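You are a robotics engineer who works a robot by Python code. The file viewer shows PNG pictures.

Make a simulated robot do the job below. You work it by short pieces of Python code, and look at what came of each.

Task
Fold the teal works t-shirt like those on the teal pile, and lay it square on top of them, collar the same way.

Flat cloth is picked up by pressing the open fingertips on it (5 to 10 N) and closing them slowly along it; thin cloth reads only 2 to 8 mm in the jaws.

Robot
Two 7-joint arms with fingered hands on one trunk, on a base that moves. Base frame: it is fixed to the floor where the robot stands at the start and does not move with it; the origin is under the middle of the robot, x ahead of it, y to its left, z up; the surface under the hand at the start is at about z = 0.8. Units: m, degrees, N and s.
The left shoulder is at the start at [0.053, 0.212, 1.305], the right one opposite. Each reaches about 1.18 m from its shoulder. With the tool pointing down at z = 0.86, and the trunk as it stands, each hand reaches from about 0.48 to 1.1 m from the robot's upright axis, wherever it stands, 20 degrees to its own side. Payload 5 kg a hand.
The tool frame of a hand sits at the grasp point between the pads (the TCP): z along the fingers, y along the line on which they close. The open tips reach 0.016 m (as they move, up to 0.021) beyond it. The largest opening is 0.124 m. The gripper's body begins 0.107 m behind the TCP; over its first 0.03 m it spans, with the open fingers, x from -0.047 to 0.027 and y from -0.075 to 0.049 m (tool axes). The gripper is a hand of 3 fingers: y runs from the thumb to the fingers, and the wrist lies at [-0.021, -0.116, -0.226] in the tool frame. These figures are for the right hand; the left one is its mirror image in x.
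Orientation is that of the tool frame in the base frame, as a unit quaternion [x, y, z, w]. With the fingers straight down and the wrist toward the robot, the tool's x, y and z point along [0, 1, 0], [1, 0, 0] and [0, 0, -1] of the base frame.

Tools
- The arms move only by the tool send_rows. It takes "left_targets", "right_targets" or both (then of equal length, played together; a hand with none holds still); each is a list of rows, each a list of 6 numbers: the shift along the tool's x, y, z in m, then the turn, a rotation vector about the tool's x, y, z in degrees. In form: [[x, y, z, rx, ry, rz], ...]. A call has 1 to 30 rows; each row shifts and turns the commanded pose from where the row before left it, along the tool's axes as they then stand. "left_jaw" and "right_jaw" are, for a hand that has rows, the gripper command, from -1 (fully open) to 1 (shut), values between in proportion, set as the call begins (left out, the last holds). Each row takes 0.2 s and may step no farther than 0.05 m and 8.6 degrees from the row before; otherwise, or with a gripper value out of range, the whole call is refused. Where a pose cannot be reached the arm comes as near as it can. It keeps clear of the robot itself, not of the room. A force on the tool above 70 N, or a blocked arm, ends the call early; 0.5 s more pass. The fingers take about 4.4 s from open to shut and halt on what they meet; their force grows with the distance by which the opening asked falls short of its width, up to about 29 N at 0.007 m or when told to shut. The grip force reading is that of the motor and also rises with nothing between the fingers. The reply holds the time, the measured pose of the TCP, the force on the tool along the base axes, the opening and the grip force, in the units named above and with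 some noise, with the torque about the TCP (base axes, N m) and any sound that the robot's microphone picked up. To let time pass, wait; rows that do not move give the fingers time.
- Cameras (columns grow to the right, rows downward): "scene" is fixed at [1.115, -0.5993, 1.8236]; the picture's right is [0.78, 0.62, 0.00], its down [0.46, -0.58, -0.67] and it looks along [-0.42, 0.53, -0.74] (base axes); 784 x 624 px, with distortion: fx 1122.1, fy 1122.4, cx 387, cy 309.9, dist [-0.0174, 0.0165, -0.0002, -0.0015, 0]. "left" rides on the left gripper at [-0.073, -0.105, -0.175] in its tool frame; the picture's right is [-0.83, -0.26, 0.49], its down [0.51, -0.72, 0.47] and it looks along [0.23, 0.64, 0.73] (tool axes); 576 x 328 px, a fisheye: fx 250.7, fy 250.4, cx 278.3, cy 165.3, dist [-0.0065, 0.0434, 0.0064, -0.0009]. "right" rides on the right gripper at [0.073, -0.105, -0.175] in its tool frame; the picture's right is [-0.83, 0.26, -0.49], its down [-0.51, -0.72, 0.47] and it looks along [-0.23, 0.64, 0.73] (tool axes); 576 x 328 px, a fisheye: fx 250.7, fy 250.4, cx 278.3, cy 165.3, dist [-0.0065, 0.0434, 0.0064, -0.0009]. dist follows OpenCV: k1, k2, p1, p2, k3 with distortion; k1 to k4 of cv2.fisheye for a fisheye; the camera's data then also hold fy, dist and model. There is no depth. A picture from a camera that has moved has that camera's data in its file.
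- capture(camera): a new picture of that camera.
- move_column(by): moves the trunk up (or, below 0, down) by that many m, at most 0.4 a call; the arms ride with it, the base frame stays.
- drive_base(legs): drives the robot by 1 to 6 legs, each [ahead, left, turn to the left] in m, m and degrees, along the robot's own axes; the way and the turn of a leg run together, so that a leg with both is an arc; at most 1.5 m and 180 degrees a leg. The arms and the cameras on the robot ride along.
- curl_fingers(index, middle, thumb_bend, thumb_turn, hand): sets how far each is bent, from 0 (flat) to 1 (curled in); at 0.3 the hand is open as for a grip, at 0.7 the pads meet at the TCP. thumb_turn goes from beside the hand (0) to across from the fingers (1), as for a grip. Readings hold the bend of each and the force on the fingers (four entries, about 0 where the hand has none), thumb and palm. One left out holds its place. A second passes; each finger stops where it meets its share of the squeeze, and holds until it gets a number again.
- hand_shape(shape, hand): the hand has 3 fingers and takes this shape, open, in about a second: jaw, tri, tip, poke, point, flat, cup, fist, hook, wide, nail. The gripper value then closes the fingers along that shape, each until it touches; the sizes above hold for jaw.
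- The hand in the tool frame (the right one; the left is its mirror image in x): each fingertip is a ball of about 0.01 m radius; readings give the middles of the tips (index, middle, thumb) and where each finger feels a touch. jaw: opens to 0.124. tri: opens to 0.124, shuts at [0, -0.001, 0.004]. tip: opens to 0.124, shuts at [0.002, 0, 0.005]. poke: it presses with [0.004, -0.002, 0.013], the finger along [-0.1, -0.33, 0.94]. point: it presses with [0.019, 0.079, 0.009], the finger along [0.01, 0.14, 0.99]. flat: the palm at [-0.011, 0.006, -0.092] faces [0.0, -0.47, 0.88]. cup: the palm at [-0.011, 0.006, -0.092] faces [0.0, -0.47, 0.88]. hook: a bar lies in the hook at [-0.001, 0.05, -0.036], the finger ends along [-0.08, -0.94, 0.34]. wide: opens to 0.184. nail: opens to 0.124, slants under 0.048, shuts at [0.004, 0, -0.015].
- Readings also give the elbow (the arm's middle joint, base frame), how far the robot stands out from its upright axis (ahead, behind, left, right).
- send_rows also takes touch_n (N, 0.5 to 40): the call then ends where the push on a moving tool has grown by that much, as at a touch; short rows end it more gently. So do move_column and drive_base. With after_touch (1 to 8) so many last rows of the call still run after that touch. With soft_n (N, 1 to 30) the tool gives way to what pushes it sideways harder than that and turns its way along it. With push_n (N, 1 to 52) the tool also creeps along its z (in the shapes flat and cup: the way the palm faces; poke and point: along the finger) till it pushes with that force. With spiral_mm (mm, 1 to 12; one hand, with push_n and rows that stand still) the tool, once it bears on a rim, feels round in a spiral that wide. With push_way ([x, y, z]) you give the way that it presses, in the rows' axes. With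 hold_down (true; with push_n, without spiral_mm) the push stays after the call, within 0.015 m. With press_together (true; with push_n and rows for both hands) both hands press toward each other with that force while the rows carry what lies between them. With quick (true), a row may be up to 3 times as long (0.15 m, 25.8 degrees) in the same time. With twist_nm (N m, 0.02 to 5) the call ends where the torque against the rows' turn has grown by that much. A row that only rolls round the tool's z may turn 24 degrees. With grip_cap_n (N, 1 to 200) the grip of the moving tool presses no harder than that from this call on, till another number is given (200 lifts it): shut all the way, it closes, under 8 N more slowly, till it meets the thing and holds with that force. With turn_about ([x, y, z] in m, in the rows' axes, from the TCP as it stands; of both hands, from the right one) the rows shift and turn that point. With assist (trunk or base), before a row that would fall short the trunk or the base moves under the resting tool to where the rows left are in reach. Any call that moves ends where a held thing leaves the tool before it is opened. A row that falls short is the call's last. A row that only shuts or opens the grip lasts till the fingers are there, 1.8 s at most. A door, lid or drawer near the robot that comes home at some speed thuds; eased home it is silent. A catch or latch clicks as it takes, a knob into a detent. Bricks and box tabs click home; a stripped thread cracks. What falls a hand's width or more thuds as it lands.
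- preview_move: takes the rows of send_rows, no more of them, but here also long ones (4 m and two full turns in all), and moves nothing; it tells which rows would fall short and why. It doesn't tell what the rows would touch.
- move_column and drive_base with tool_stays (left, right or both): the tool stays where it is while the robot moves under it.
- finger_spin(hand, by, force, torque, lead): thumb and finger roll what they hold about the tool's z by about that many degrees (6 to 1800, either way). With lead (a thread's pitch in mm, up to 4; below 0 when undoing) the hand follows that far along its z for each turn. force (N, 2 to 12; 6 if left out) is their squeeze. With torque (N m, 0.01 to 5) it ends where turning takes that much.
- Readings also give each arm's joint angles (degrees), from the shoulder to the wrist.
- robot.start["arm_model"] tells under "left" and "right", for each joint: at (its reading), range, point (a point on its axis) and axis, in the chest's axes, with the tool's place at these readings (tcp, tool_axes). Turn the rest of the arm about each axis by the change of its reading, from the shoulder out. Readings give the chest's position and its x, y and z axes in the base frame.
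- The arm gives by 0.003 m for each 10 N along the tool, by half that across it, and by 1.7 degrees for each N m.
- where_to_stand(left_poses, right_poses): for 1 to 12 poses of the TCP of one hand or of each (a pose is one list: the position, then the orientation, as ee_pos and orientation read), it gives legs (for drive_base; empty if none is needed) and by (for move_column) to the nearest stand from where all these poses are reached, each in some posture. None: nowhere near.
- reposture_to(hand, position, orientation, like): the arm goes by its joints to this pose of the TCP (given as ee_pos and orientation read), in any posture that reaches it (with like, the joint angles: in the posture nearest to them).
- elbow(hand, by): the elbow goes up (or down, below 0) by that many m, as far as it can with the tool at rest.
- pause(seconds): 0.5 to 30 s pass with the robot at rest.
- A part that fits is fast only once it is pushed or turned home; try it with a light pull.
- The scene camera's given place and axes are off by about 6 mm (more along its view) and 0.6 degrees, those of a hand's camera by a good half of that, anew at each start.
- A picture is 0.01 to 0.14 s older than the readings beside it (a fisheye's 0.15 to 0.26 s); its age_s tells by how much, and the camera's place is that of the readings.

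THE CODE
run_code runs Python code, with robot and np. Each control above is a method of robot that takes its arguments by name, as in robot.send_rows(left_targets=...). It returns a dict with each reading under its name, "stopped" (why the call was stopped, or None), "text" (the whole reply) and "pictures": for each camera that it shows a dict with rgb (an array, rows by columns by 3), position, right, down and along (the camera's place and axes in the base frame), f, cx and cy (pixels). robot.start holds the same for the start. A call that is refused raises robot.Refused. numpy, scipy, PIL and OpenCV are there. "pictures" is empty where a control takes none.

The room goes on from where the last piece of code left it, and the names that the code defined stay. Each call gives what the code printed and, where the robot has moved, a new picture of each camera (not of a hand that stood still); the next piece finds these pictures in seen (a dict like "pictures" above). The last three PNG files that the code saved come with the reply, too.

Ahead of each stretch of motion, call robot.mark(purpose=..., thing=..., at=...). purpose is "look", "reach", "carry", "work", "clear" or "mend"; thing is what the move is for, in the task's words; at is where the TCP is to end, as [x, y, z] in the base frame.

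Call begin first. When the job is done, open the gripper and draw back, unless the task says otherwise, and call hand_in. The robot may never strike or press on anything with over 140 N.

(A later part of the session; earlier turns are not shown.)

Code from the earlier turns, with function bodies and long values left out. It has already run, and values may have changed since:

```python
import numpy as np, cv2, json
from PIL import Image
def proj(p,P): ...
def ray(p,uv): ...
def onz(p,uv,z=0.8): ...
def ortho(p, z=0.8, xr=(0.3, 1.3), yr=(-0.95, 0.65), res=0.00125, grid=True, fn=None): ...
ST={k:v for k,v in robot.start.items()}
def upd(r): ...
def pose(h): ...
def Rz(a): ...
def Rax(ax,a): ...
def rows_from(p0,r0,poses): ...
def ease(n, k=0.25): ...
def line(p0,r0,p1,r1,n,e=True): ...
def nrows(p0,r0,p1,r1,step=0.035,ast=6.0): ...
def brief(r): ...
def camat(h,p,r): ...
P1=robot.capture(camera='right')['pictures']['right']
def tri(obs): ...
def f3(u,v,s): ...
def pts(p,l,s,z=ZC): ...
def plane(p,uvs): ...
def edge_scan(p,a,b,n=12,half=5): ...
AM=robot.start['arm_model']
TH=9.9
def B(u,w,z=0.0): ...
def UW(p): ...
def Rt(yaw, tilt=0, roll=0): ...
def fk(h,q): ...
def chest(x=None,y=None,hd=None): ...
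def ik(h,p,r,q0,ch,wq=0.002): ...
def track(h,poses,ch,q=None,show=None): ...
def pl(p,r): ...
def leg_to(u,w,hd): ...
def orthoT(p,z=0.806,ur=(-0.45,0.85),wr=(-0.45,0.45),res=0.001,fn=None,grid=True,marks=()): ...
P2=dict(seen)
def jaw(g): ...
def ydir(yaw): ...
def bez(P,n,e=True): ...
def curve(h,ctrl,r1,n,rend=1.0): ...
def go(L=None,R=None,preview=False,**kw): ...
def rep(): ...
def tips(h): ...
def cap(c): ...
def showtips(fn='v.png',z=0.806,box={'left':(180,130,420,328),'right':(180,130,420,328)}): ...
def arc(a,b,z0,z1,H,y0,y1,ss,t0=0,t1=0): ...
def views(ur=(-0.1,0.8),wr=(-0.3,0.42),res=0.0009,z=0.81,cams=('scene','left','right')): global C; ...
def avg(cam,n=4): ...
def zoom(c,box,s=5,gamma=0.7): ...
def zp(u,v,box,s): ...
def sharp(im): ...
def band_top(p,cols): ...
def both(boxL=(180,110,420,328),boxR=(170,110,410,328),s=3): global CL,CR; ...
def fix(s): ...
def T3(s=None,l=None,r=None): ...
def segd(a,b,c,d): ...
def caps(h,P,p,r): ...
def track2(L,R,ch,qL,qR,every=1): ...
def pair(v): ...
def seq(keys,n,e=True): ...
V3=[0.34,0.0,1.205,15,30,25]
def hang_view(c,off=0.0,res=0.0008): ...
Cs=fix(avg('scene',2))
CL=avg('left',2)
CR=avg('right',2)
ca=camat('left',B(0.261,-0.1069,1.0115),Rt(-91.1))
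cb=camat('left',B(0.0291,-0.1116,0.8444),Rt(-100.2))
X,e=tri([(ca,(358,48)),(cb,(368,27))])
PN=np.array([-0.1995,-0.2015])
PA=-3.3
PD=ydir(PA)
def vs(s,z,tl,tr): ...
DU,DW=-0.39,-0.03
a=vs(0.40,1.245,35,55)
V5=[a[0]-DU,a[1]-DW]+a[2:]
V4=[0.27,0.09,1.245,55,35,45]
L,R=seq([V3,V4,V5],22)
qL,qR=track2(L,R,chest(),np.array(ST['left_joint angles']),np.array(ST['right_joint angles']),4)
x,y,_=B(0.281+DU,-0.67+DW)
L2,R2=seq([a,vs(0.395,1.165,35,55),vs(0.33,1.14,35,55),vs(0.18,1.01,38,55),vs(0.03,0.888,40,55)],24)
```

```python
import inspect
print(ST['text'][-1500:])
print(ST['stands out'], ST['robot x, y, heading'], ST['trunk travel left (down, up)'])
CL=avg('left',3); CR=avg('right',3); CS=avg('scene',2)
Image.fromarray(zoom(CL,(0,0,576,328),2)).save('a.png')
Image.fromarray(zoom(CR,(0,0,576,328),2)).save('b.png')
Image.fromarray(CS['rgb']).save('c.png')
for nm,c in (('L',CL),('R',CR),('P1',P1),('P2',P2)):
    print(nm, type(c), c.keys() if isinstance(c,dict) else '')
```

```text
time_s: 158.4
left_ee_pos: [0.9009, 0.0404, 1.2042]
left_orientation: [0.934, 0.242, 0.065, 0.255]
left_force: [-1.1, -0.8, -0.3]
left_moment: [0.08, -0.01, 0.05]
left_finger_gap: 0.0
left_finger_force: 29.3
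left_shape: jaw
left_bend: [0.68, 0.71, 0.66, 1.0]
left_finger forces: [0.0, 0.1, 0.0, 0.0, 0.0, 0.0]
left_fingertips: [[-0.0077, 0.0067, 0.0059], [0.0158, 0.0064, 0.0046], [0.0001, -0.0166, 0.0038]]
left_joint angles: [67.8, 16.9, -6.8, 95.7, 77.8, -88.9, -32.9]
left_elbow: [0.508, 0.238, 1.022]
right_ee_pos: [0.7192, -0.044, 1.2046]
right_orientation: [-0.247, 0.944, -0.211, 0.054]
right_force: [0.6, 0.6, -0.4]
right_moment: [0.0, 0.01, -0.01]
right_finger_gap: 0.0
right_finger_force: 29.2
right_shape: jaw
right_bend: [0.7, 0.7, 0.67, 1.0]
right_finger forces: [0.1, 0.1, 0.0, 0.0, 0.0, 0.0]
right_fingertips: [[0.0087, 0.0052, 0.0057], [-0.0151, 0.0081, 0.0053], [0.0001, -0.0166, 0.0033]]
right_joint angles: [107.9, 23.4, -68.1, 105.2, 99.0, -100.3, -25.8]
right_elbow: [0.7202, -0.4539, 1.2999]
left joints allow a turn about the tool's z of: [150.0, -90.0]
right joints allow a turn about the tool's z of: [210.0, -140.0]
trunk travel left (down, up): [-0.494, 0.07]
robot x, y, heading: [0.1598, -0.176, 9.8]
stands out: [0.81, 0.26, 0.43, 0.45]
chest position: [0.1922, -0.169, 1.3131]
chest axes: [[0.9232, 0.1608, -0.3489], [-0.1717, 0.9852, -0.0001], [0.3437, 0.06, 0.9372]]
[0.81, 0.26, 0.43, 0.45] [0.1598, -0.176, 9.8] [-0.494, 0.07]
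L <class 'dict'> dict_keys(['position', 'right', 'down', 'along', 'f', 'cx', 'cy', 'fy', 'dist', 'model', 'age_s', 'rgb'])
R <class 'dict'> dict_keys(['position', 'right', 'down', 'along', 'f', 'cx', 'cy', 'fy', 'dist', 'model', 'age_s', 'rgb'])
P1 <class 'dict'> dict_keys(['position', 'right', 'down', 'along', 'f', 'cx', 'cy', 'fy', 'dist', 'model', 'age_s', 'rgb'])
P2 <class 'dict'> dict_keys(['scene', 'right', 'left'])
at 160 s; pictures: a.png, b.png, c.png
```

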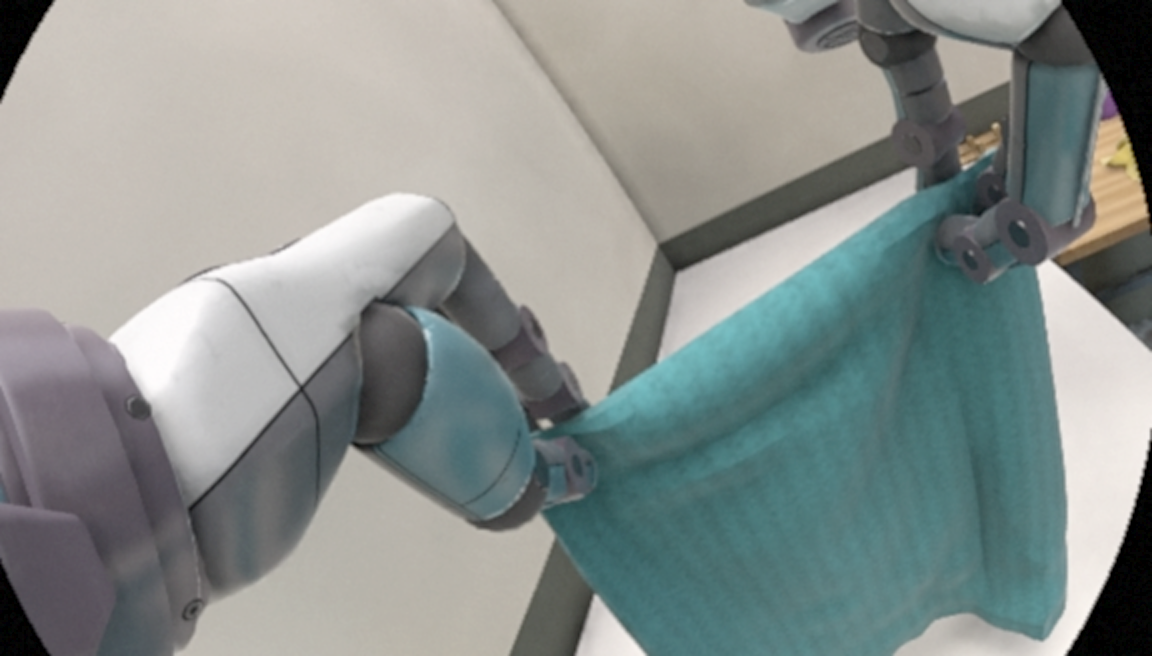

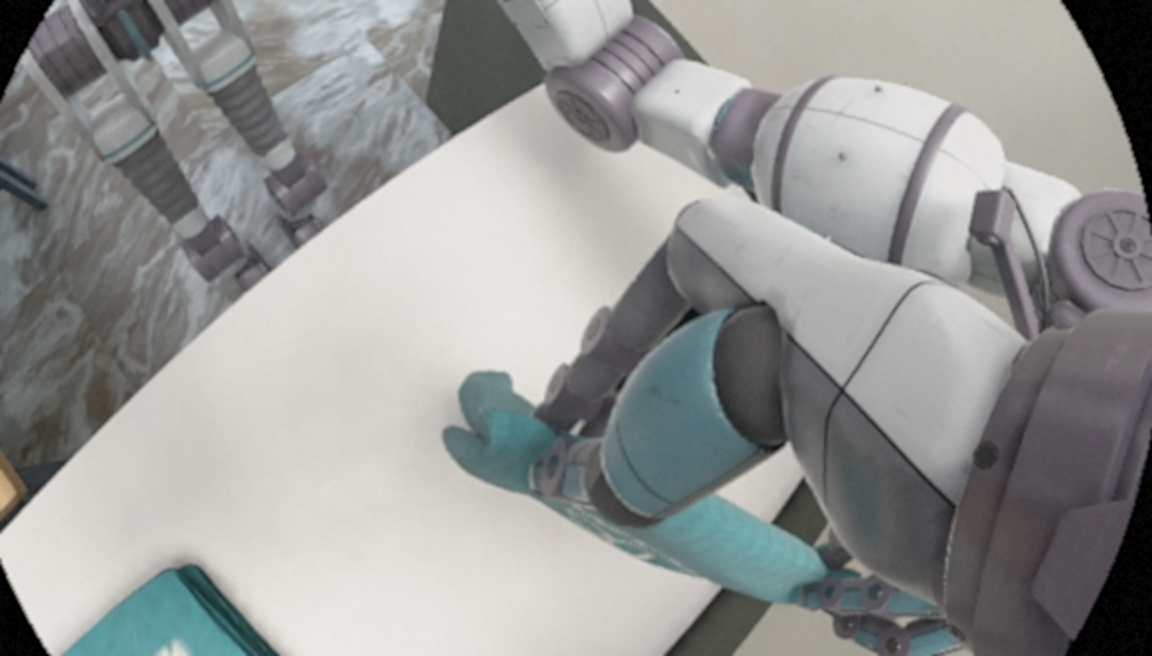

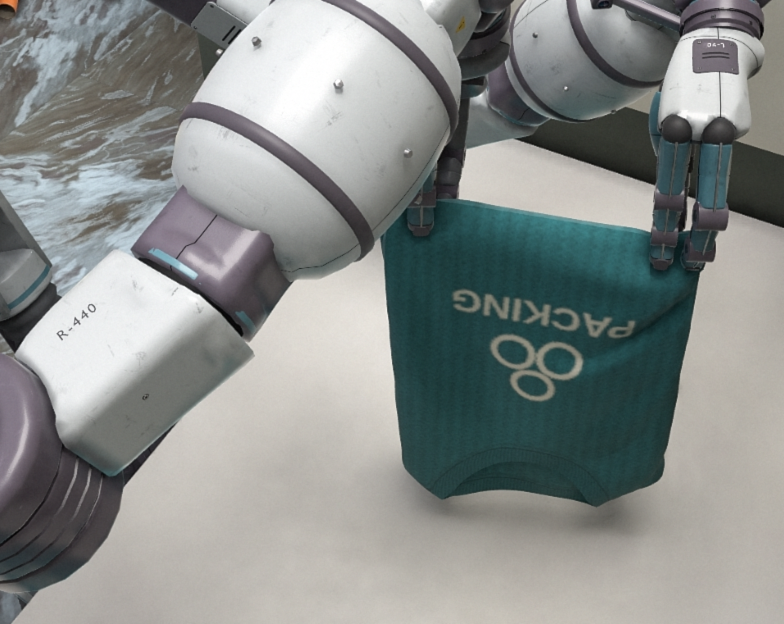

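```python
def show(c,pts,z,nm):
    P=onz(c,np.array(pts)/2-0.25,z); print(nm,[tuple(UW(p).round(2)) for p in P])
show(CR,[(22,492),(2,452),(2,520)],0.79,'R bench top')
show(CR,[(2,535),(60,465),(245,295),(450,138),(50,650)],0.803,'R table edge')
show(CR,[(45,205),(38,182),(2,165)],0.0,'R bench foot')
show(CR,[(250,275),(305,232)],0.05,'R robot feet')
show(CL,[(1058,258),(1145,222),(1095,150),(965,165),(1000,122)],0.79,'L bench')
show(CL,[(915,168),(677,270),(1050,260),(1150,350)],0.803,'L table')
orthoT(CR,z=0.80,ur=(-1.0,0.9),wr=(-1.4,0.45),res=0.0022,fn='a.png')
orthoT(CR,z=0.0,ur=(-1.0,0.9),wr=(-1.4,0.45),res=0.0022,fn='b.png')
orthoT(CL,z=0.80,ur=(-1.5,0.9),wr=(-1.6,0.45),res=0.0025,fn='c.png')
```

```text
R bench top [(np.float64(-0.2), np.float64(-0.38)), (np.float64(-0.19), np.float64(-0.44)), (np.float64(-0.25), np.float64(-0.38))]
R table edge [(np.float64(-0.25), np.float64(-0.36)), (np.float64(-0.12), np.float64(-0.37)), (np.float64(0.21), np.float64(-0.36)), (np.float64(0.54), np.float64(-0.37)), (np.float64(-0.31), np.float64(-0.21))]
R bench foot [(np.float64(-0.23), np.float64(-1.3)), (np.float64(-0.22), np.float64(-1.39)), (np.float64(-0.3), np.float64(-1.54))]
R robot feet [(np.float64(0.18), np.float64(-0.65)), (np.float64(0.37), np.float64(-0.65))]
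L bench [(np.float64(-0.21), np.float64(-0.4)), (np.float64(-0.2), np.float64(-0.56)), (np.float64(-0.5), np.float64(-0.68)), (np.float64(-0.71), np.float64(-0.46)), (np.float64(-0.88), np.float64(-0.65))]
L table [(np.float64(-0.8), np.float64(-0.35)), (np.float64(-0.85), np.float64(0.39)), (np.float64(-0.2), np.float64(-0.38)), (np.float64(0.05), np.float64(-0.37))]
at 160 s; pictures: a.png, b.png, c.png
```

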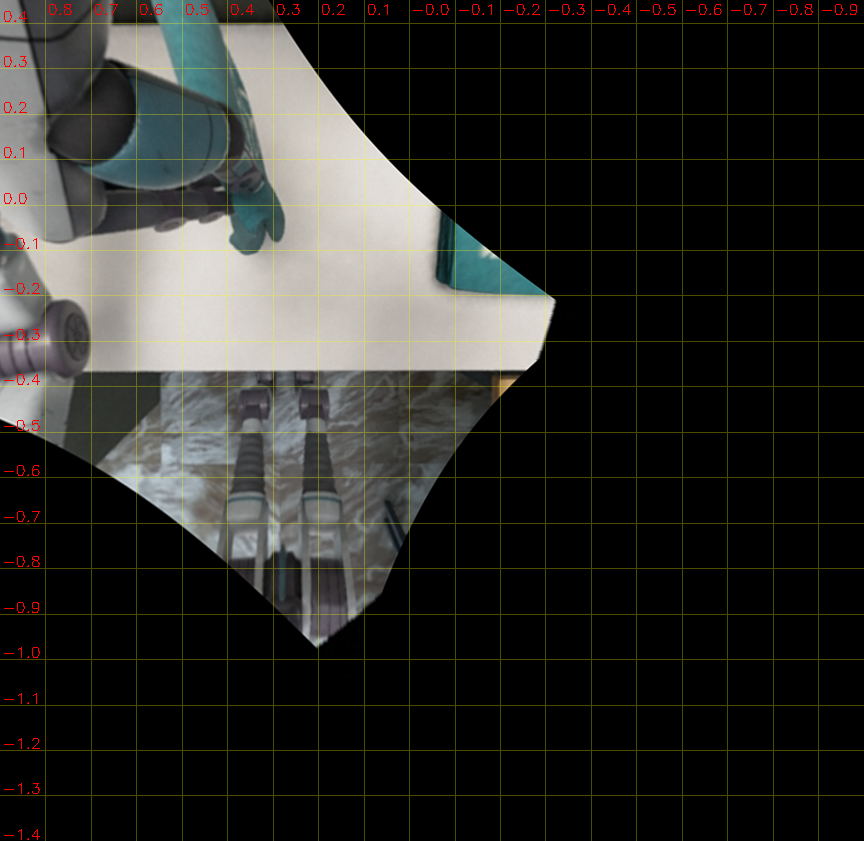

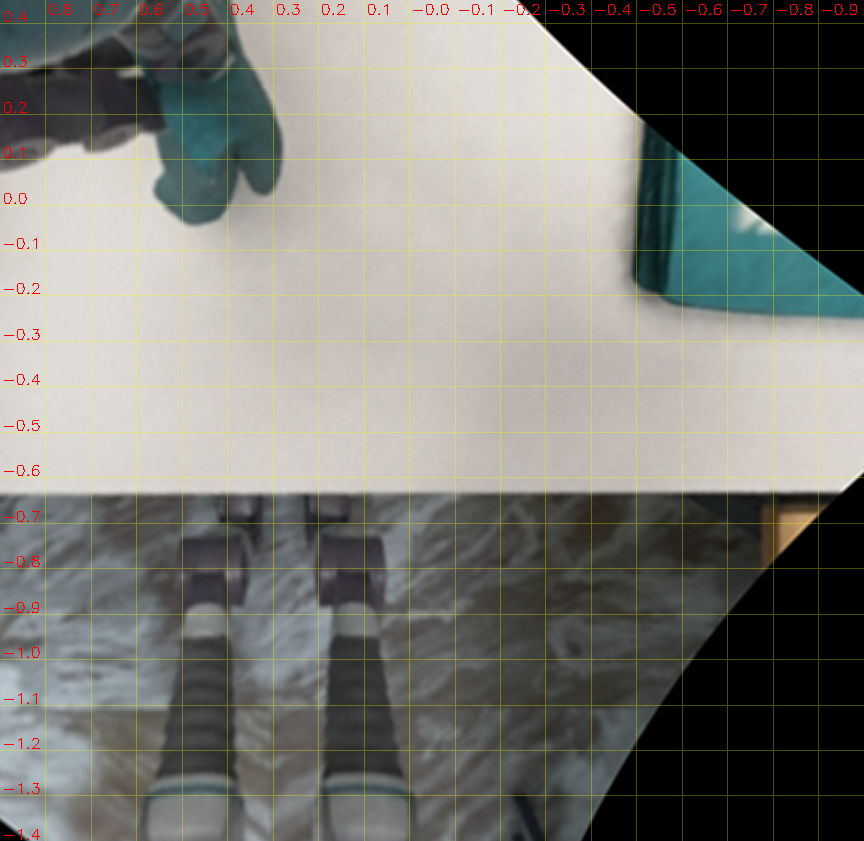

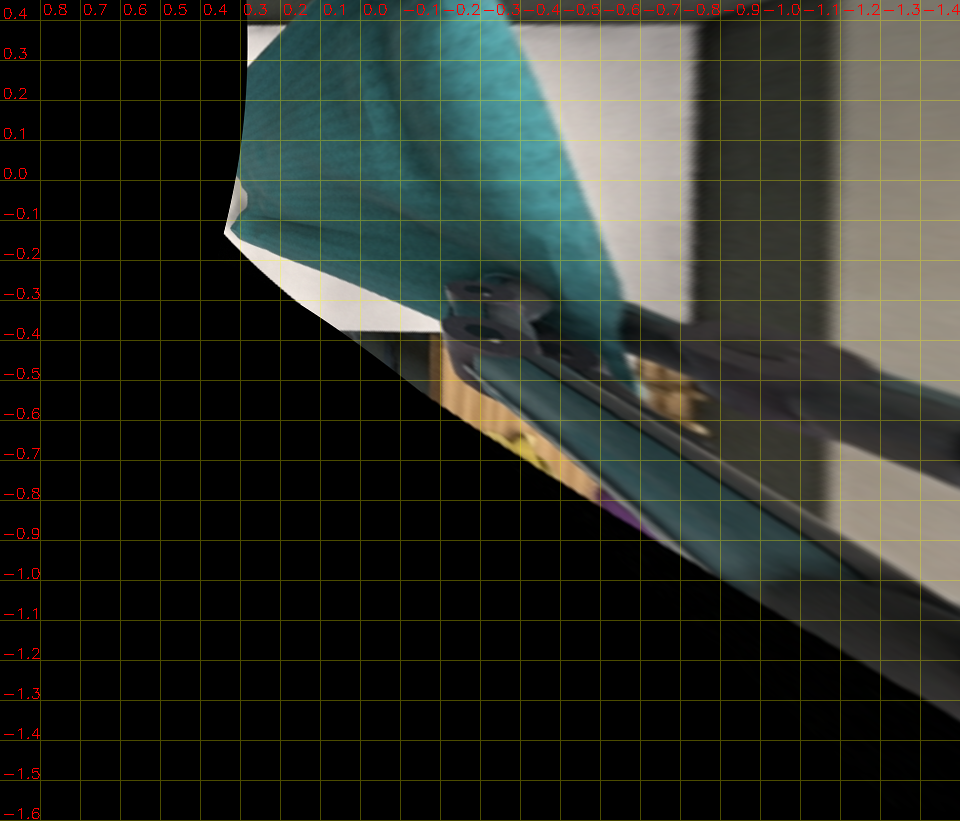

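```python
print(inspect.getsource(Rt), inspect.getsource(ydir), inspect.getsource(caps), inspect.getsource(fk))
RU,RW=UW([*ST['robot x, y, heading'][:2],0]); RH=ST['robot x, y, heading'][2]
print(RU,RW,RH,PD,PN)
def back(v,su,sw,dh):
    # pose v (table frame, robot at new stand) -> same pose relative to robot at the present stand
    d=np.array([v[0]-su,v[1]-sw])  # (left, ahead)
    a=np.radians(-dh); ah,lf=d[1],d[0]
    ah2=ah*np.cos(a)-lf*np.sin(a); lf2=ah*np.sin(a)+lf*np.cos(a)
    return [RU+lf2,RW+ah2,v[2],v[3]-dh,v[4],v[5]]
def trial(su,sw,dh,tl,tr,tl2,tr2,verbose=False,mid=None):
    V5=back(vs(0.40,1.245,tl,tr),su,sw,dh)
    V4=[(V3[0]+V5[0])/2+0.015,(V3[1]+V5[1])/2-0.02,1.245,(V3[3]+V5[3])/2+4,tl,(V3[5]+tr)/2+5] if mid is None else mid
    L,R=seq([V3,V4,V5],10); qL=np.array(ST['left_joint angles']); qR=np.array(ST['right_joint angles'])
    res=[]
    def run(L,R,ch,qL,qR):
        out=[]
        for (pl_,rl),(pr,rr) in zip(L,R):
            qL,eL,aL_,PL=ik('left',pl_,rl,qL,ch); qR,eR,aR_,PR=ik('right',pr,rr,qR,ch)
            cl=caps('left',PL,pl_,rl); cr=caps('right',PR,pr,rr)
            d=min(segd(a[0],a[1],b[0],b[1])-a[2]-b[2] for ka,a in cl.items() for kb,b in cr.items())
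            mL=np.min(np.abs(np.array(AM['left']['range'])-qL[:,None])); mR=np.min(np.abs(np.array(AM['right']['range'])-qR[:,None]))
            out.append([eL,aL_,eR,aR_,d,PL[3][2],PR[3][2],UW(PR[3])[0],UW(PL[3])[0],mL,mR])
        return np.array(out),qL,qR
    o1,qL,qR=run(L,R,chest(),qL,qR)
    x,y,_=B(su,sw); ch=chest(x,y,RH+dh)
    L,R=seq([vs(0.40,1.245,tl,tr),vs(0.395,1.165,tl,tr),vs(0.33,1.14,tl,tr),vs(0.18,1.01,(tl+tl2)/2,(tr+tr2)/2),vs(0.012,0.884,tl2,tr2)],10)
    o2,qL,qR=run(L,R,ch,qL,qR)
    o=np.vstack([o1,o2])
    print('stand %.2f %.2f dh %d tilt %d %d %d %d'%(su,sw,dh,tl,tr,tl2,tr2),'| V5',np.round(V5[:4],2),'errL %.3f %.1f errR %.3f %.1f clr %.3f'%(*o[:,:4].max(0),o[:,4].min()),'elbz L %.2f R %.2f'%(o[:,5].min(),o[:,6].min()),'uR %.2f uL %.2f'%(o[:,7].min(),o[:,8].max()),'marg %.0f %.0f'%(o[:,9].min(),o[:,10].min()),qL.round(0),qR.round(0))
import time; t=time.time()
for su,sw in((0.08,-0.68),(0.12,-0.66)):
    for dh in(0,-10,-20,-30):
        trial(su,sw,dh,35,55,40,55)
print(time.time()-t)
```

```text
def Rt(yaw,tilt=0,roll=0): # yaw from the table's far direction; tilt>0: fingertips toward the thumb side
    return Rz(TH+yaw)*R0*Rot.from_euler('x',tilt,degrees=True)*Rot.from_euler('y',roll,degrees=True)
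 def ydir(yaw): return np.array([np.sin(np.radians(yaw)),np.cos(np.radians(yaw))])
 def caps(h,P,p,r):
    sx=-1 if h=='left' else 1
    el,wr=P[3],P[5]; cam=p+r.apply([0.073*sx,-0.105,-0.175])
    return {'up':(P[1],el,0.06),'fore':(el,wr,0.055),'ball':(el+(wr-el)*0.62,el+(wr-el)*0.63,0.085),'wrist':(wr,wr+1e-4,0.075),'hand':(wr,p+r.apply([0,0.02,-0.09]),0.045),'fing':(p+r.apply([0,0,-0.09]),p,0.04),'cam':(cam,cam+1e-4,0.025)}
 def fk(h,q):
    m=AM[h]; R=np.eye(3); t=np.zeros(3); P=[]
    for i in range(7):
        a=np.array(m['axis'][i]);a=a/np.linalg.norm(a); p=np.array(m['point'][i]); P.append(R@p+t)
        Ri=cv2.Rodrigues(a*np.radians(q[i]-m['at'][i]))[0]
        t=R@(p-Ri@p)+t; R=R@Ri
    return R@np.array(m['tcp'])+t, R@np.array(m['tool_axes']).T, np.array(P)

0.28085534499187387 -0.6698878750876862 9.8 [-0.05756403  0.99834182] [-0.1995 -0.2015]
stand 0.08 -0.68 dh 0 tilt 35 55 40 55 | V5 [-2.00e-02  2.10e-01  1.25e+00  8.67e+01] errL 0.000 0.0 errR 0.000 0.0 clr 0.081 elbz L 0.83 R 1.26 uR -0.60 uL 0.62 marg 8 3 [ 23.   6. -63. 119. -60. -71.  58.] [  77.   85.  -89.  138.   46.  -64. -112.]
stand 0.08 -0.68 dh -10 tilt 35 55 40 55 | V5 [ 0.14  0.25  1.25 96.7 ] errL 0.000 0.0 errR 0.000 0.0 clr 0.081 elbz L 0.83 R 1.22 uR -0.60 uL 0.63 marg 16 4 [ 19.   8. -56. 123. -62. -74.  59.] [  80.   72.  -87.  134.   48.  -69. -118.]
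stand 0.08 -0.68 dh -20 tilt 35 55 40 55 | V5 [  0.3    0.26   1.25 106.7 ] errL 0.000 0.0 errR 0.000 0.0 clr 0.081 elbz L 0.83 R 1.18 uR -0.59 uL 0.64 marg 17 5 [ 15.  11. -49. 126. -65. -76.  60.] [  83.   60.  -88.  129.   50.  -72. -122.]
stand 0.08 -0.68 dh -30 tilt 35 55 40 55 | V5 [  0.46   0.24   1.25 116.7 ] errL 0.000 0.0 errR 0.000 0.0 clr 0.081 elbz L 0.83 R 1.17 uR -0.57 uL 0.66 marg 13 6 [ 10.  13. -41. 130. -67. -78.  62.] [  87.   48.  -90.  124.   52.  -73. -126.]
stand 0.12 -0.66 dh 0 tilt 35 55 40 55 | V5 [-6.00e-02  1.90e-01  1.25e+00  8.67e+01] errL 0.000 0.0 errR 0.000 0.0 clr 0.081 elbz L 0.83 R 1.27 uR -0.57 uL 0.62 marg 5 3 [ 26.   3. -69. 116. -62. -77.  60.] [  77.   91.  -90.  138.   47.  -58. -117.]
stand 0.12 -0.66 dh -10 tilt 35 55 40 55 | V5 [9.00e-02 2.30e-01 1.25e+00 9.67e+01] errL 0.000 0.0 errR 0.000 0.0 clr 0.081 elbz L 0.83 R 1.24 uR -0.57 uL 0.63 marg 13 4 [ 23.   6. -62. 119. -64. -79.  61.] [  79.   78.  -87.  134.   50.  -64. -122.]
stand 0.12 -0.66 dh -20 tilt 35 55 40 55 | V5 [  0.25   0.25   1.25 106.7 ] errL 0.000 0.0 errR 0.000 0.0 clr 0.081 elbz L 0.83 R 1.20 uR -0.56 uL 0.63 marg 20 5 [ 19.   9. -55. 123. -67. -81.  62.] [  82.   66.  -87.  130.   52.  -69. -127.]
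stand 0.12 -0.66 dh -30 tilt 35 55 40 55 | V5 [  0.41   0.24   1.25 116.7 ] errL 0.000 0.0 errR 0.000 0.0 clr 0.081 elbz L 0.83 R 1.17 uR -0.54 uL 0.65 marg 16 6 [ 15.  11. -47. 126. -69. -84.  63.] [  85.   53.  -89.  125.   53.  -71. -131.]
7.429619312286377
at 160 s; pictures: none, as the robot has not moved
```

```python
def plan(su,sw,dh,tl,tr,tl2,tr2):
    V5=back(vs(0.40,1.245,tl,tr),su,sw,dh)
    V4=[(V3[0]+V5[0])/2+0.015,(V3[1]+V5[1])/2-0.02,1.245,(V3[3]+V5[3])/2+4,(V3[4]+tl)/2+5,(V3[5]+tr)/2+5]
    K2=[vs(0.40,1.245,tl,tr),vs(0.395,1.165,tl,tr),vs(0.33,1.14,tl,tr),vs(0.18,1.01,(tl+tl2)/2,(tr+tr2)/2),vs(0.012,0.884,tl2,tr2)]
    return [V3,V4,V5],K2
for cand in[(0.10,-0.72,-15,30,55,32,55),(0.10,-0.68,-15,30,55,32,55),(0.10,-0.74,-15,25,50,25,50)]:
    K1,K2=plan(*cand); su,sw,dh=cand[:3]
    L1,R1=seq(K1,12); L2,R2=seq([back(v,su,sw,dh) for v in K2],16)
    print('=====',cand,np.round(K1,3))
    go(L1+L2,R1+R2,preview=True)
    qL,qR=track2(L1,R1,chest(),np.array(ST['left_joint angles']),np.array(ST['right_joint angles']),every=4)
    x,y,_=B(su,sw); L2,R2=seq(K2,16)
    track2(L2,R2,chest(x,y,RH+dh),qL,qR,every=3)
```

```text
===== (0.1, -0.72, -15, 30, 55, 32, 55) [[  0.34    0.      1.205  15.     30.     25.   ]
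 [  0.288   0.13    1.245  62.35   35.     45.   ]
 [  0.207   0.3     1.245 101.7    30.     55.   ]]
left_targets 28 max step 0.049 9.4
right_targets 28 max step 0.051 10.3
every row is in reach
left fingertips at the last pose, as now bent (base frame): [[0.741, -0.133, 0.881], [0.732, -0.111, 0.882], [0.718, -0.133, 0.871]]
right fingertips at the last pose, as now bent (base frame): [[0.809, -0.325, 0.876], [0.798, -0.303, 0.874], [0.816, -0.313, 0.895]]
0 L e0.000 [ 68.  17.  -7.  97.  76. -88. -31.] [ 0.63 -0.26] 1.02 | R e0.000 [ 108.   24.  -68.  104.   99. -102.  -30.] [-0.09 -0.17] 1.3 | clr 0.099 ('cam', 'hand')
4 L e0.000 [ 66.  14.  -8. 106.  42. -77.  -7.] [ 0.6  -0.26] 1.0 | R e0.000 [ 114.   26.  -73.   95.   90. -110.  -77.] [-0.11 -0.17] 1.34 | clr 0.093 ('cam', 'hand')
8 L e0.000 [ 70.   3. -17. 100.  -1. -79.  16.] [ 0.51 -0.23] 1.02 | R e0.000 [ 115.   29.  -76.   78.   78.  -97. -130.] [-0.13 -0.18] 1.35 | clr 0.082 ('cam', 'hand')
11 L e0.000 [ 77.  -4. -21.  87. -17. -82.  28.] [ 0.45 -0.2 ] 1.07 | R e0.000 [ 115.   25.  -76.   59.   78.  -89. -158.] [-0.1  -0.17] 1.35 | clr 0.075 ('cam', 'hand')
0 L e0.000 [ 76.  -4. -22.  87. -18. -82.  29.] [ 0.14 -0.23] 1.06 | R e0.000 [ 114.   26.  -76.   60.   78.  -88. -158.] [-0.4  -0.34] 1.34 | clr 0.073 ('cam', 'hand')
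3 L e0.000 [ 68.  -3. -24.  91. -20. -79.  31.] [ 0.16 -0.27] 1.01 | R e0.000 [ 109.   30.  -77.   69.   76.  -84. -154.] [-0.43 -0.36] 1.3 | clr 0.073 ('cam', 'hand')
6 L e0.000 [ 54.  -2. -29. 107. -26. -84.  34.] [ 0.19 -0.34] 0.93 | R e0.000 [ 103.   43.  -78.   93.   74.  -83. -142.] [-0.5  -0.45] 1.26 | clr 0.074 ('cam', 'hand')
9 L e0.000 [ 41.   1. -36. 116. -35. -82.  40.] [ 0.23 -0.43] 0.87 | R e0.000 [  95.   52.  -81.  108.   68.  -77. -135.] [-0.54 -0.52] 1.23 | clr 0.075 ('cam', 'hand')
12 L e0.000 [ 29.   4. -44. 121. -45. -80.  47.] [ 0.27 -0.52] 0.84 | R e0.000 [  88.   60.  -84.  121.   59.  -72. -128.] [-0.57 -0.59] 1.21 | clr 0.076 ('cam', 'hand')
15 L e0.000 [ 23.   6. -48. 122. -51. -79.  52.] [ 0.3  -0.57] 0.83 | R e0.000 [  83.   64.  -87.  126.   53.  -69. -124.] [-0.57 -0.62] 1.2 | clr 0.076 ('cam', 'hand')
===== (0.1, -0.68, -15, 30, 55, 32, 55) [[  0.34    0.      1.205  15.     30.     25.   ]
 [  0.283   0.111   1.245  62.35   35.     45.   ]
 [  0.197   0.262   1.245 101.7    30.     55.   ]]
left_targets 28 max step 0.049 9.3
right_targets 28 max step 0.049 10.3
every row is in reach
left fingertips at the last pose, as now bent (base frame): [[0.704, -0.15, 0.881], [0.695, -0.128, 0.882], [0.682, -0.15, 0.871]]
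right fingertips at the last pose, as now bent (base frame): [[0.773, -0.342, 0.876], [0.762, -0.32, 0.874], [0.78, -0.33, 0.895]]
0 L e0.000 [ 68.  17.  -7.  97.  76. -88. -31.] [ 0.63 -0.26] 1.02 | R e0.000 [ 108.   24.  -68.  105.   99. -102.  -29.] [-0.09 -0.17] 1.3 | clr 0.099 ('cam', 'hand')
4 L e0.000 [ 65.  14.  -8. 109.  42. -78.  -6.] [ 0.6  -0.27] 1.0 | R e0.000 [ 114.   27.  -72.   98.   91. -110.  -75.] [-0.12 -0.18] 1.34 | clr 0.093 ('cam', 'hand')
8 L e0.000 [ 69.   3. -18. 105.  -2. -82.  17.] [ 0.51 -0.24] 1.01 | R e0.000 [ 114.   32.  -75.   84.   79.  -98. -127.] [-0.15 -0.2 ] 1.34 | clr 0.082 ('cam', 'hand')
11 L e0.000 [ 74.  -4. -23.  93. -18. -87.  28.] [ 0.45 -0.21] 1.05 | R e0.000 [ 114.   30.  -75.   70.   78.  -91. -153.] [-0.14 -0.19] 1.34 | clr 0.075 ('cam', 'hand')
0 L e0.000 [ 73.  -4. -23.  93. -19. -86.  29.] [ 0.14 -0.2 ] 1.04 | R e0.000 [ 113.   31.  -75.   70.   78.  -90. -154.] [-0.44 -0.33] 1.33 | clr 0.073 ('cam', 'hand')
3 L e0.000 [ 65.  -2. -26.  97. -21. -83.  32.] [ 0.16 -0.24] 0.99 | R e0.000 [ 107.   35.  -76.   78.   76.  -86. -150.] [-0.46 -0.35] 1.29 | clr 0.073 ('cam', 'hand')
6 L e0.000 [ 52.  -1. -32. 112. -28. -88.  34.] [ 0.19 -0.31] 0.92 | R e0.000 [ 102.   47.  -77.  100.   74.  -83. -140.] [-0.52 -0.43] 1.26 | clr 0.074 ('cam', 'hand')
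9 L e0.000 [ 39.   2. -40. 120. -37. -86.  41.] [ 0.24 -0.4 ] 0.86 | R e0.000 [  94.   56.  -80.  115.   67.  -78. -133.] [-0.55 -0.51] 1.23 | clr 0.075 ('cam', 'hand')
12 L e0.000 [ 28.   5. -48. 124. -48. -84.  49.] [ 0.29 -0.49] 0.83 | R e0.000 [  86.   64.  -84.  126.   57.  -72. -126.] [-0.57 -0.58] 1.21 | clr 0.076 ('cam', 'hand')
15 L e0.000 [ 22.   7. -53. 124. -54. -82.  55.] [ 0.31 -0.53] 0.83 | R e0.000 [  81.   68.  -87.  131.   51.  -69. -123.] [-0.58 -0.62] 1.2 | clr 0.076 ('cam', 'hand')
===== (0.1, -0.74, -15, 25, 50, 25, 50) [[  0.34    0.      1.205  15.     30.     25.   ]
 [  0.291   0.14    1.245  62.35   32.5    42.5  ]
 [  0.212   0.319   1.245 101.7    25.     50.   ]]
left_targets 28 max step 0.049 9.4
right_targets 28 max step 0.053 10.2
every row is in reach
left fingertips at the last pose, as now bent (base frame): [[0.758, -0.125, 0.88], [0.749, -0.103, 0.881], [0.735, -0.125, 0.873]]
right fingertips at the last pose, as now bent (base frame): [[0.826, -0.317, 0.876], [0.815, -0.295, 0.875], [0.835, -0.304, 0.895]]
0 L e0.000 [ 68.  17.  -7.  97.  75. -88. -31.] [ 0.63 -0.26] 1.02 | R e0.000 [ 108.   24.  -68.  104.   99. -102.  -30.] [-0.09 -0.17] 1.3 | clr 0.099 ('cam', 'hand')
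4 L e0.000 [ 68.  14.  -9. 104.  42. -78.  -7.] [ 0.61 -0.25] 1.02 | R e0.000 [ 114.   25.  -72.   92.   91. -110.  -79.] [-0.1  -0.17] 1.34 | clr 0.093 ('cam', 'hand')
8 L e0.000 [ 74.   4. -18.  96.   2. -81.  17.] [ 0.52 -0.21] 1.05 | R e0.000 [ 115.   25.  -76.   70.   80.  -99. -134.] [-0.1  -0.17] 1.35 | clr 0.083 ('cam', 'hand')
11 L e0.000 [ 81.  -3. -22.  80. -12. -84.  29.] [ 0.46 -0.19] 1.1 | R e0.000 [ 117.   18.  -76.   46.   80.  -93. -164.] [-0.05 -0.16] 1.37 | clr 0.068 ('cam', 'ball')
0 L e0.000 [ 80.  -3. -22.  81. -13. -84.  30.] [ 0.15 -0.23] 1.09 | R e0.000 [ 116.   19.  -76.   47.   79.  -92. -165.] [-0.35 -0.33] 1.36 | clr 0.071 ('cam', 'ball')
3 L e0.000 [ 72.  -1. -24.  86. -15. -82.  32.] [ 0.16 -0.26] 1.03 | R e0.000 [ 110.   25.  -77.   59.   78.  -88. -159.] [-0.4  -0.35] 1.31 | clr 0.073 ('cam', 'hand')
6 L e0.000 [ 59.  -0. -29. 103. -20. -88.  35.] [ 0.19 -0.33] 0.95 | R e0.000 [ 104.   39.  -78.   86.   77.  -87. -146.] [-0.48 -0.44] 1.27 | clr 0.073 ('cam', 'hand')
9 L e0.000 [ 46.   2. -35. 113. -27. -88.  39.] [ 0.23 -0.41] 0.89 | R e0.000 [  96.   48.  -80.  102.   72.  -82. -138.] [-0.53 -0.51] 1.23 | clr 0.073 ('cam', 'hand')
12 L e0.000 [ 34.   5. -42. 119. -36. -86.  46.] [ 0.27 -0.5 ] 0.85 | R e0.000 [  89.   57.  -83.  116.   65.  -76. -131.] [-0.56 -0.58] 1.2 | clr 0.073 ('cam', 'hand')
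15 L e0.000 [ 28.   6. -46. 121. -41. -85.  50.] [ 0.29 -0.54] 0.84 | R e0.000 [  85.   61.  -86.  121.   60.  -73. -128.] [-0.57 -0.62] 1.2 | clr 0.073 ('cam', 'hand')
at 160 s; pictures: scene
```

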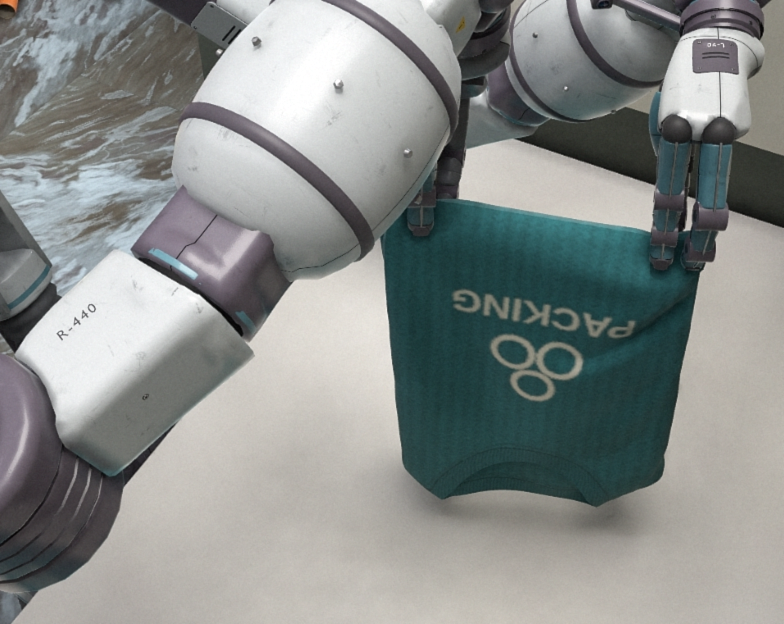

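```python
SU,SW,DH=0.12,-0.72,-15
V5=back(vs(0.30,1.25,27,50),SU,SW,DH)
V4=[(V3[0]+V5[0])/2+0.015,(V3[1]+V5[1])/2-0.015,1.245,(V3[3]+V5[3])/2+2,32,42]
print(np.round([V3,V4,V5],3))
L,R=seq([V3,V4,V5],24)
for h in('left','right'): print(h,np.round(pose(h)[0]-pair(V3)[0 if h=='left' else 1][0],4))
r=go(L,R,preview=True)
if 'every row is in reach' in r['text']:
    robot.mark(purpose='carry',thing='folded teal t-shirt',at=[float(x) for x in L[-1][0]])
    go(L,R)
```

```text
[[3.400e-01 0.000e+00 1.205e+00 1.500e+01 3.000e+01 2.500e+01]
 [2.690e-01 8.900e-02 1.245e+00 6.035e+01 3.200e+01 4.200e+01]
 [1.670e-01 2.070e-01 1.250e+00 1.017e+02 2.700e+01 5.000e+01]]
left [ 0.0002  0.0006 -0.0008]
right [ 0.0008  0.0009 -0.0004]
left_targets 24 max step 0.012 4.5
right_targets 24 max step 0.022 4.9
every row is in reach
left fingertips at the last pose, as now bent (base frame): [[1.016, -0.048, 1.247], [1.007, -0.026, 1.248], [0.993, -0.048, 1.239]]
right fingertips at the last pose, as now bent (base frame): [[1.084, -0.239, 1.242], [1.073, -0.218, 1.241], [1.093, -0.227, 1.261]]
t 164.9 stopped None
  left uwz [0.2653 0.1869] 1.25 yaw 10.5 F [0.9, -1.8, -0.1] gap 0.0 gf 29.1 [0.1, 0.0, 0.0, 0.1, 0.1, 0.1] 
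     tips [[-0.0077, 0.0067, 0.0059], [0.0149, 0.0058, 0.0045], [0.002, -0.017, 0.0042]] q [83.3, 9.1, -42.2, 99.0, -1.4, -98.6, 46.5] elbow [ 0.55 -0.18] 1.112
  right uwz [0.0675 0.227 ] 1.2497 yaw -169.6 F [-1.7, 1.6, -1.2] gap 0.0 gf 29.0 [0.0, 0.0, 0.0, 0.0, 0.0, 0.1] 
     tips [[0.0087, 0.0052, 0.0057], [-0.0171, 0.0056, 0.0049], [0.0024, -0.0168, 0.0036]] q [120.2, 36.7, -83.8, 77.0, 88.6, -92.0, -150.1] elbow [-0.19 -0.22] 1.3779
at 165 s; pictures: scene, right, left
```

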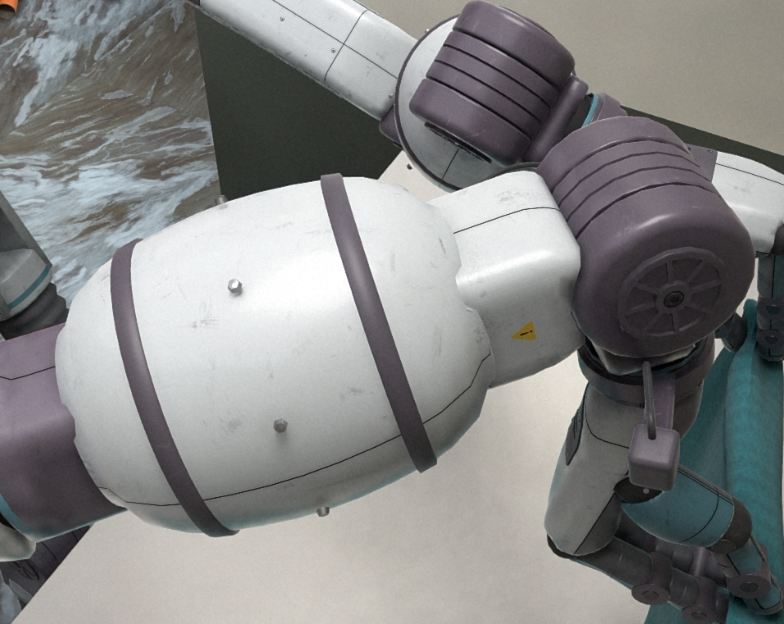

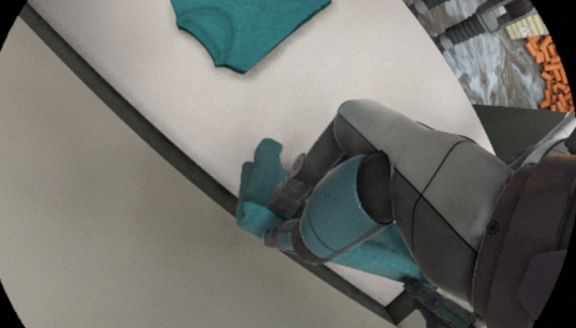

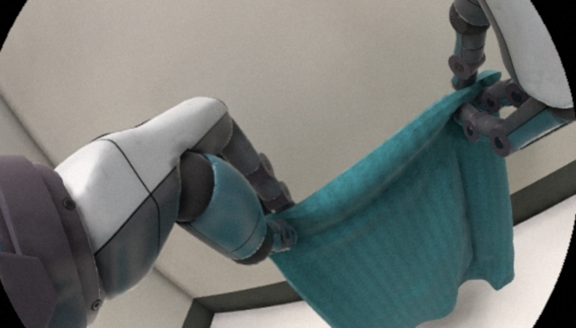

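```python
CR=avg('right',4); P3=CR
pm=[(-0.065,-0.189),(-0.332,-0.21),(-0.356,0.117),(-0.081,0.127),(-0.147,0.146),(-0.29,0.14)]
orthoT(CR,z=0.858,ur=(-0.5,0.1),wr=(-0.3,0.3),res=0.0008,fn='a.png',marks=pm)
orthoT(CR,z=0.0,ur=(-0.8,1.2),wr=(-2.2,-0.2),res=0.0025,fn='b.png')
Image.fromarray(zoom(CR,(380,0,576,150),5)).save('c.png')
print(ST['stands out'],ST['robot x, y, heading'],ST['chest position'])
```

```text
[0.93, 0.26, 0.35, 0.55] [0.1598, -0.176, 9.8] [0.1926, -0.1692, 1.3128]
at 166 s; pictures: a.png, b.png, c.png
```

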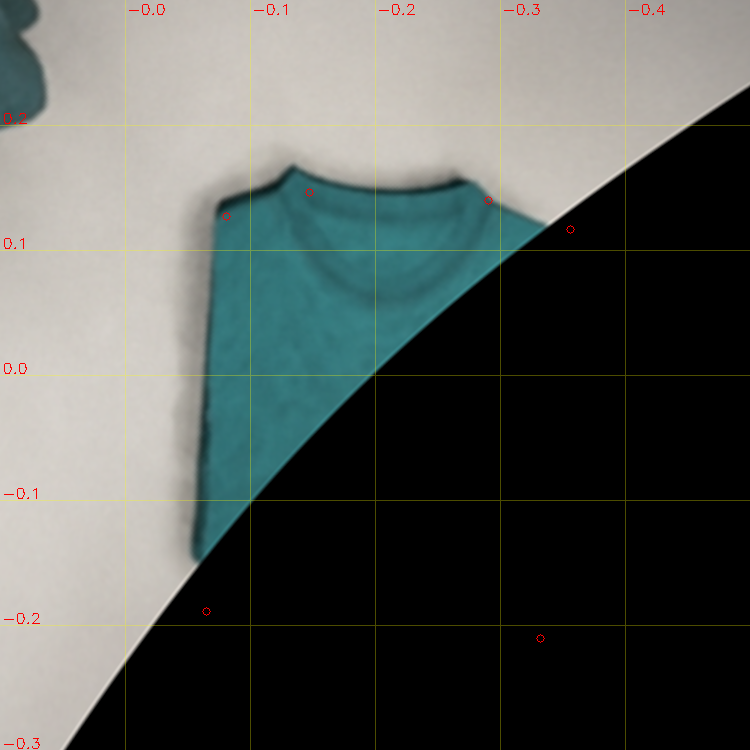

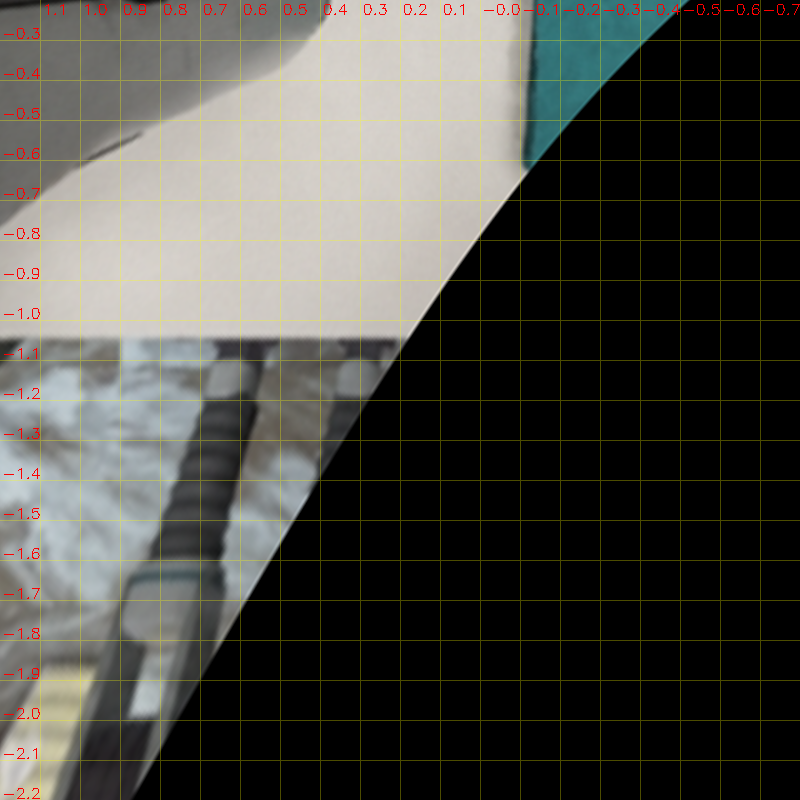

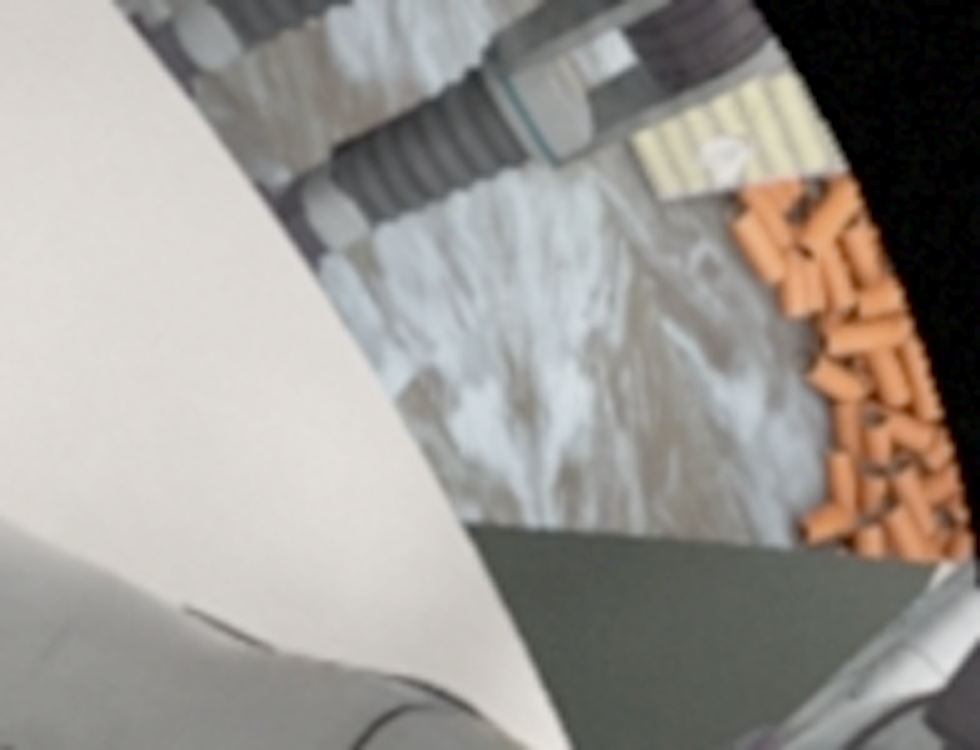

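```python
leg=leg_to(SU,SW,RH+DH); print(leg)
e=pair(vs(0.30,1.25,27,50))[0][0]
robot.mark(purpose='carry',thing='folded teal t-shirt',at=[float(x) for x in e])
r=upd(robot.drive_base(legs=[leg])); rep()
print(UW([*ST['robot x, y, heading'][:2],0]),ST['robot x, y, heading'])
CR=avg('right',4); P4=CR; CL=avg('left',4); P4L=CL
orthoT(CR,z=0.858,ur=(-0.5,0.1),wr=(-0.3,0.3),res=0.0008,fn='a.png',marks=pm)
orthoT(CL,z=0.858,ur=(-0.5,0.1),wr=(-0.3,0.3),res=0.0008,fn='b.png',marks=pm)
```

```text
[-0.02847903011719672, -0.16654517689392875, -15.0]
t 168.7 stopped None
  left uwz [-0.1178  0.1034] 1.25 yaw -4.3 F [0.0, -2.1, -0.2] gap 0.0 gf 28.9 [0.1, 0.0, 0.0, 0.0, 0.0, 0.0] 
     tips [[-0.0077, 0.0067, 0.0059], [0.0149, 0.0058, 0.0045], [0.002, -0.017, 0.0042]] q [83.3, 9.1, -42.1, 99.0, -1.3, -98.5, 46.5] elbow [ 0.25 -0.18] 1.1121
  right uwz [-0.3191  0.0912] 1.2494 yaw -184.1 F [-1.3, 1.9, -0.9] gap 0.0 gf 29.2 [0.0, 0.0, 0.0, 0.0, 0.0, 0.1] 
     tips [[0.0087, 0.0052, 0.0057], [-0.0171, 0.0056, 0.0049], [0.0013, -0.0175, 0.0047]] q [120.3, 36.6, -83.9, 77.1, 88.4, -92.1, -150.1] elbow [-0.45 -0.4 ] 1.378
[ 0.11830115 -0.7226209 ] [0.1358, -0.3452, -4.9]
at 171 s; pictures: scene, right, left, a.png, b.png
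```

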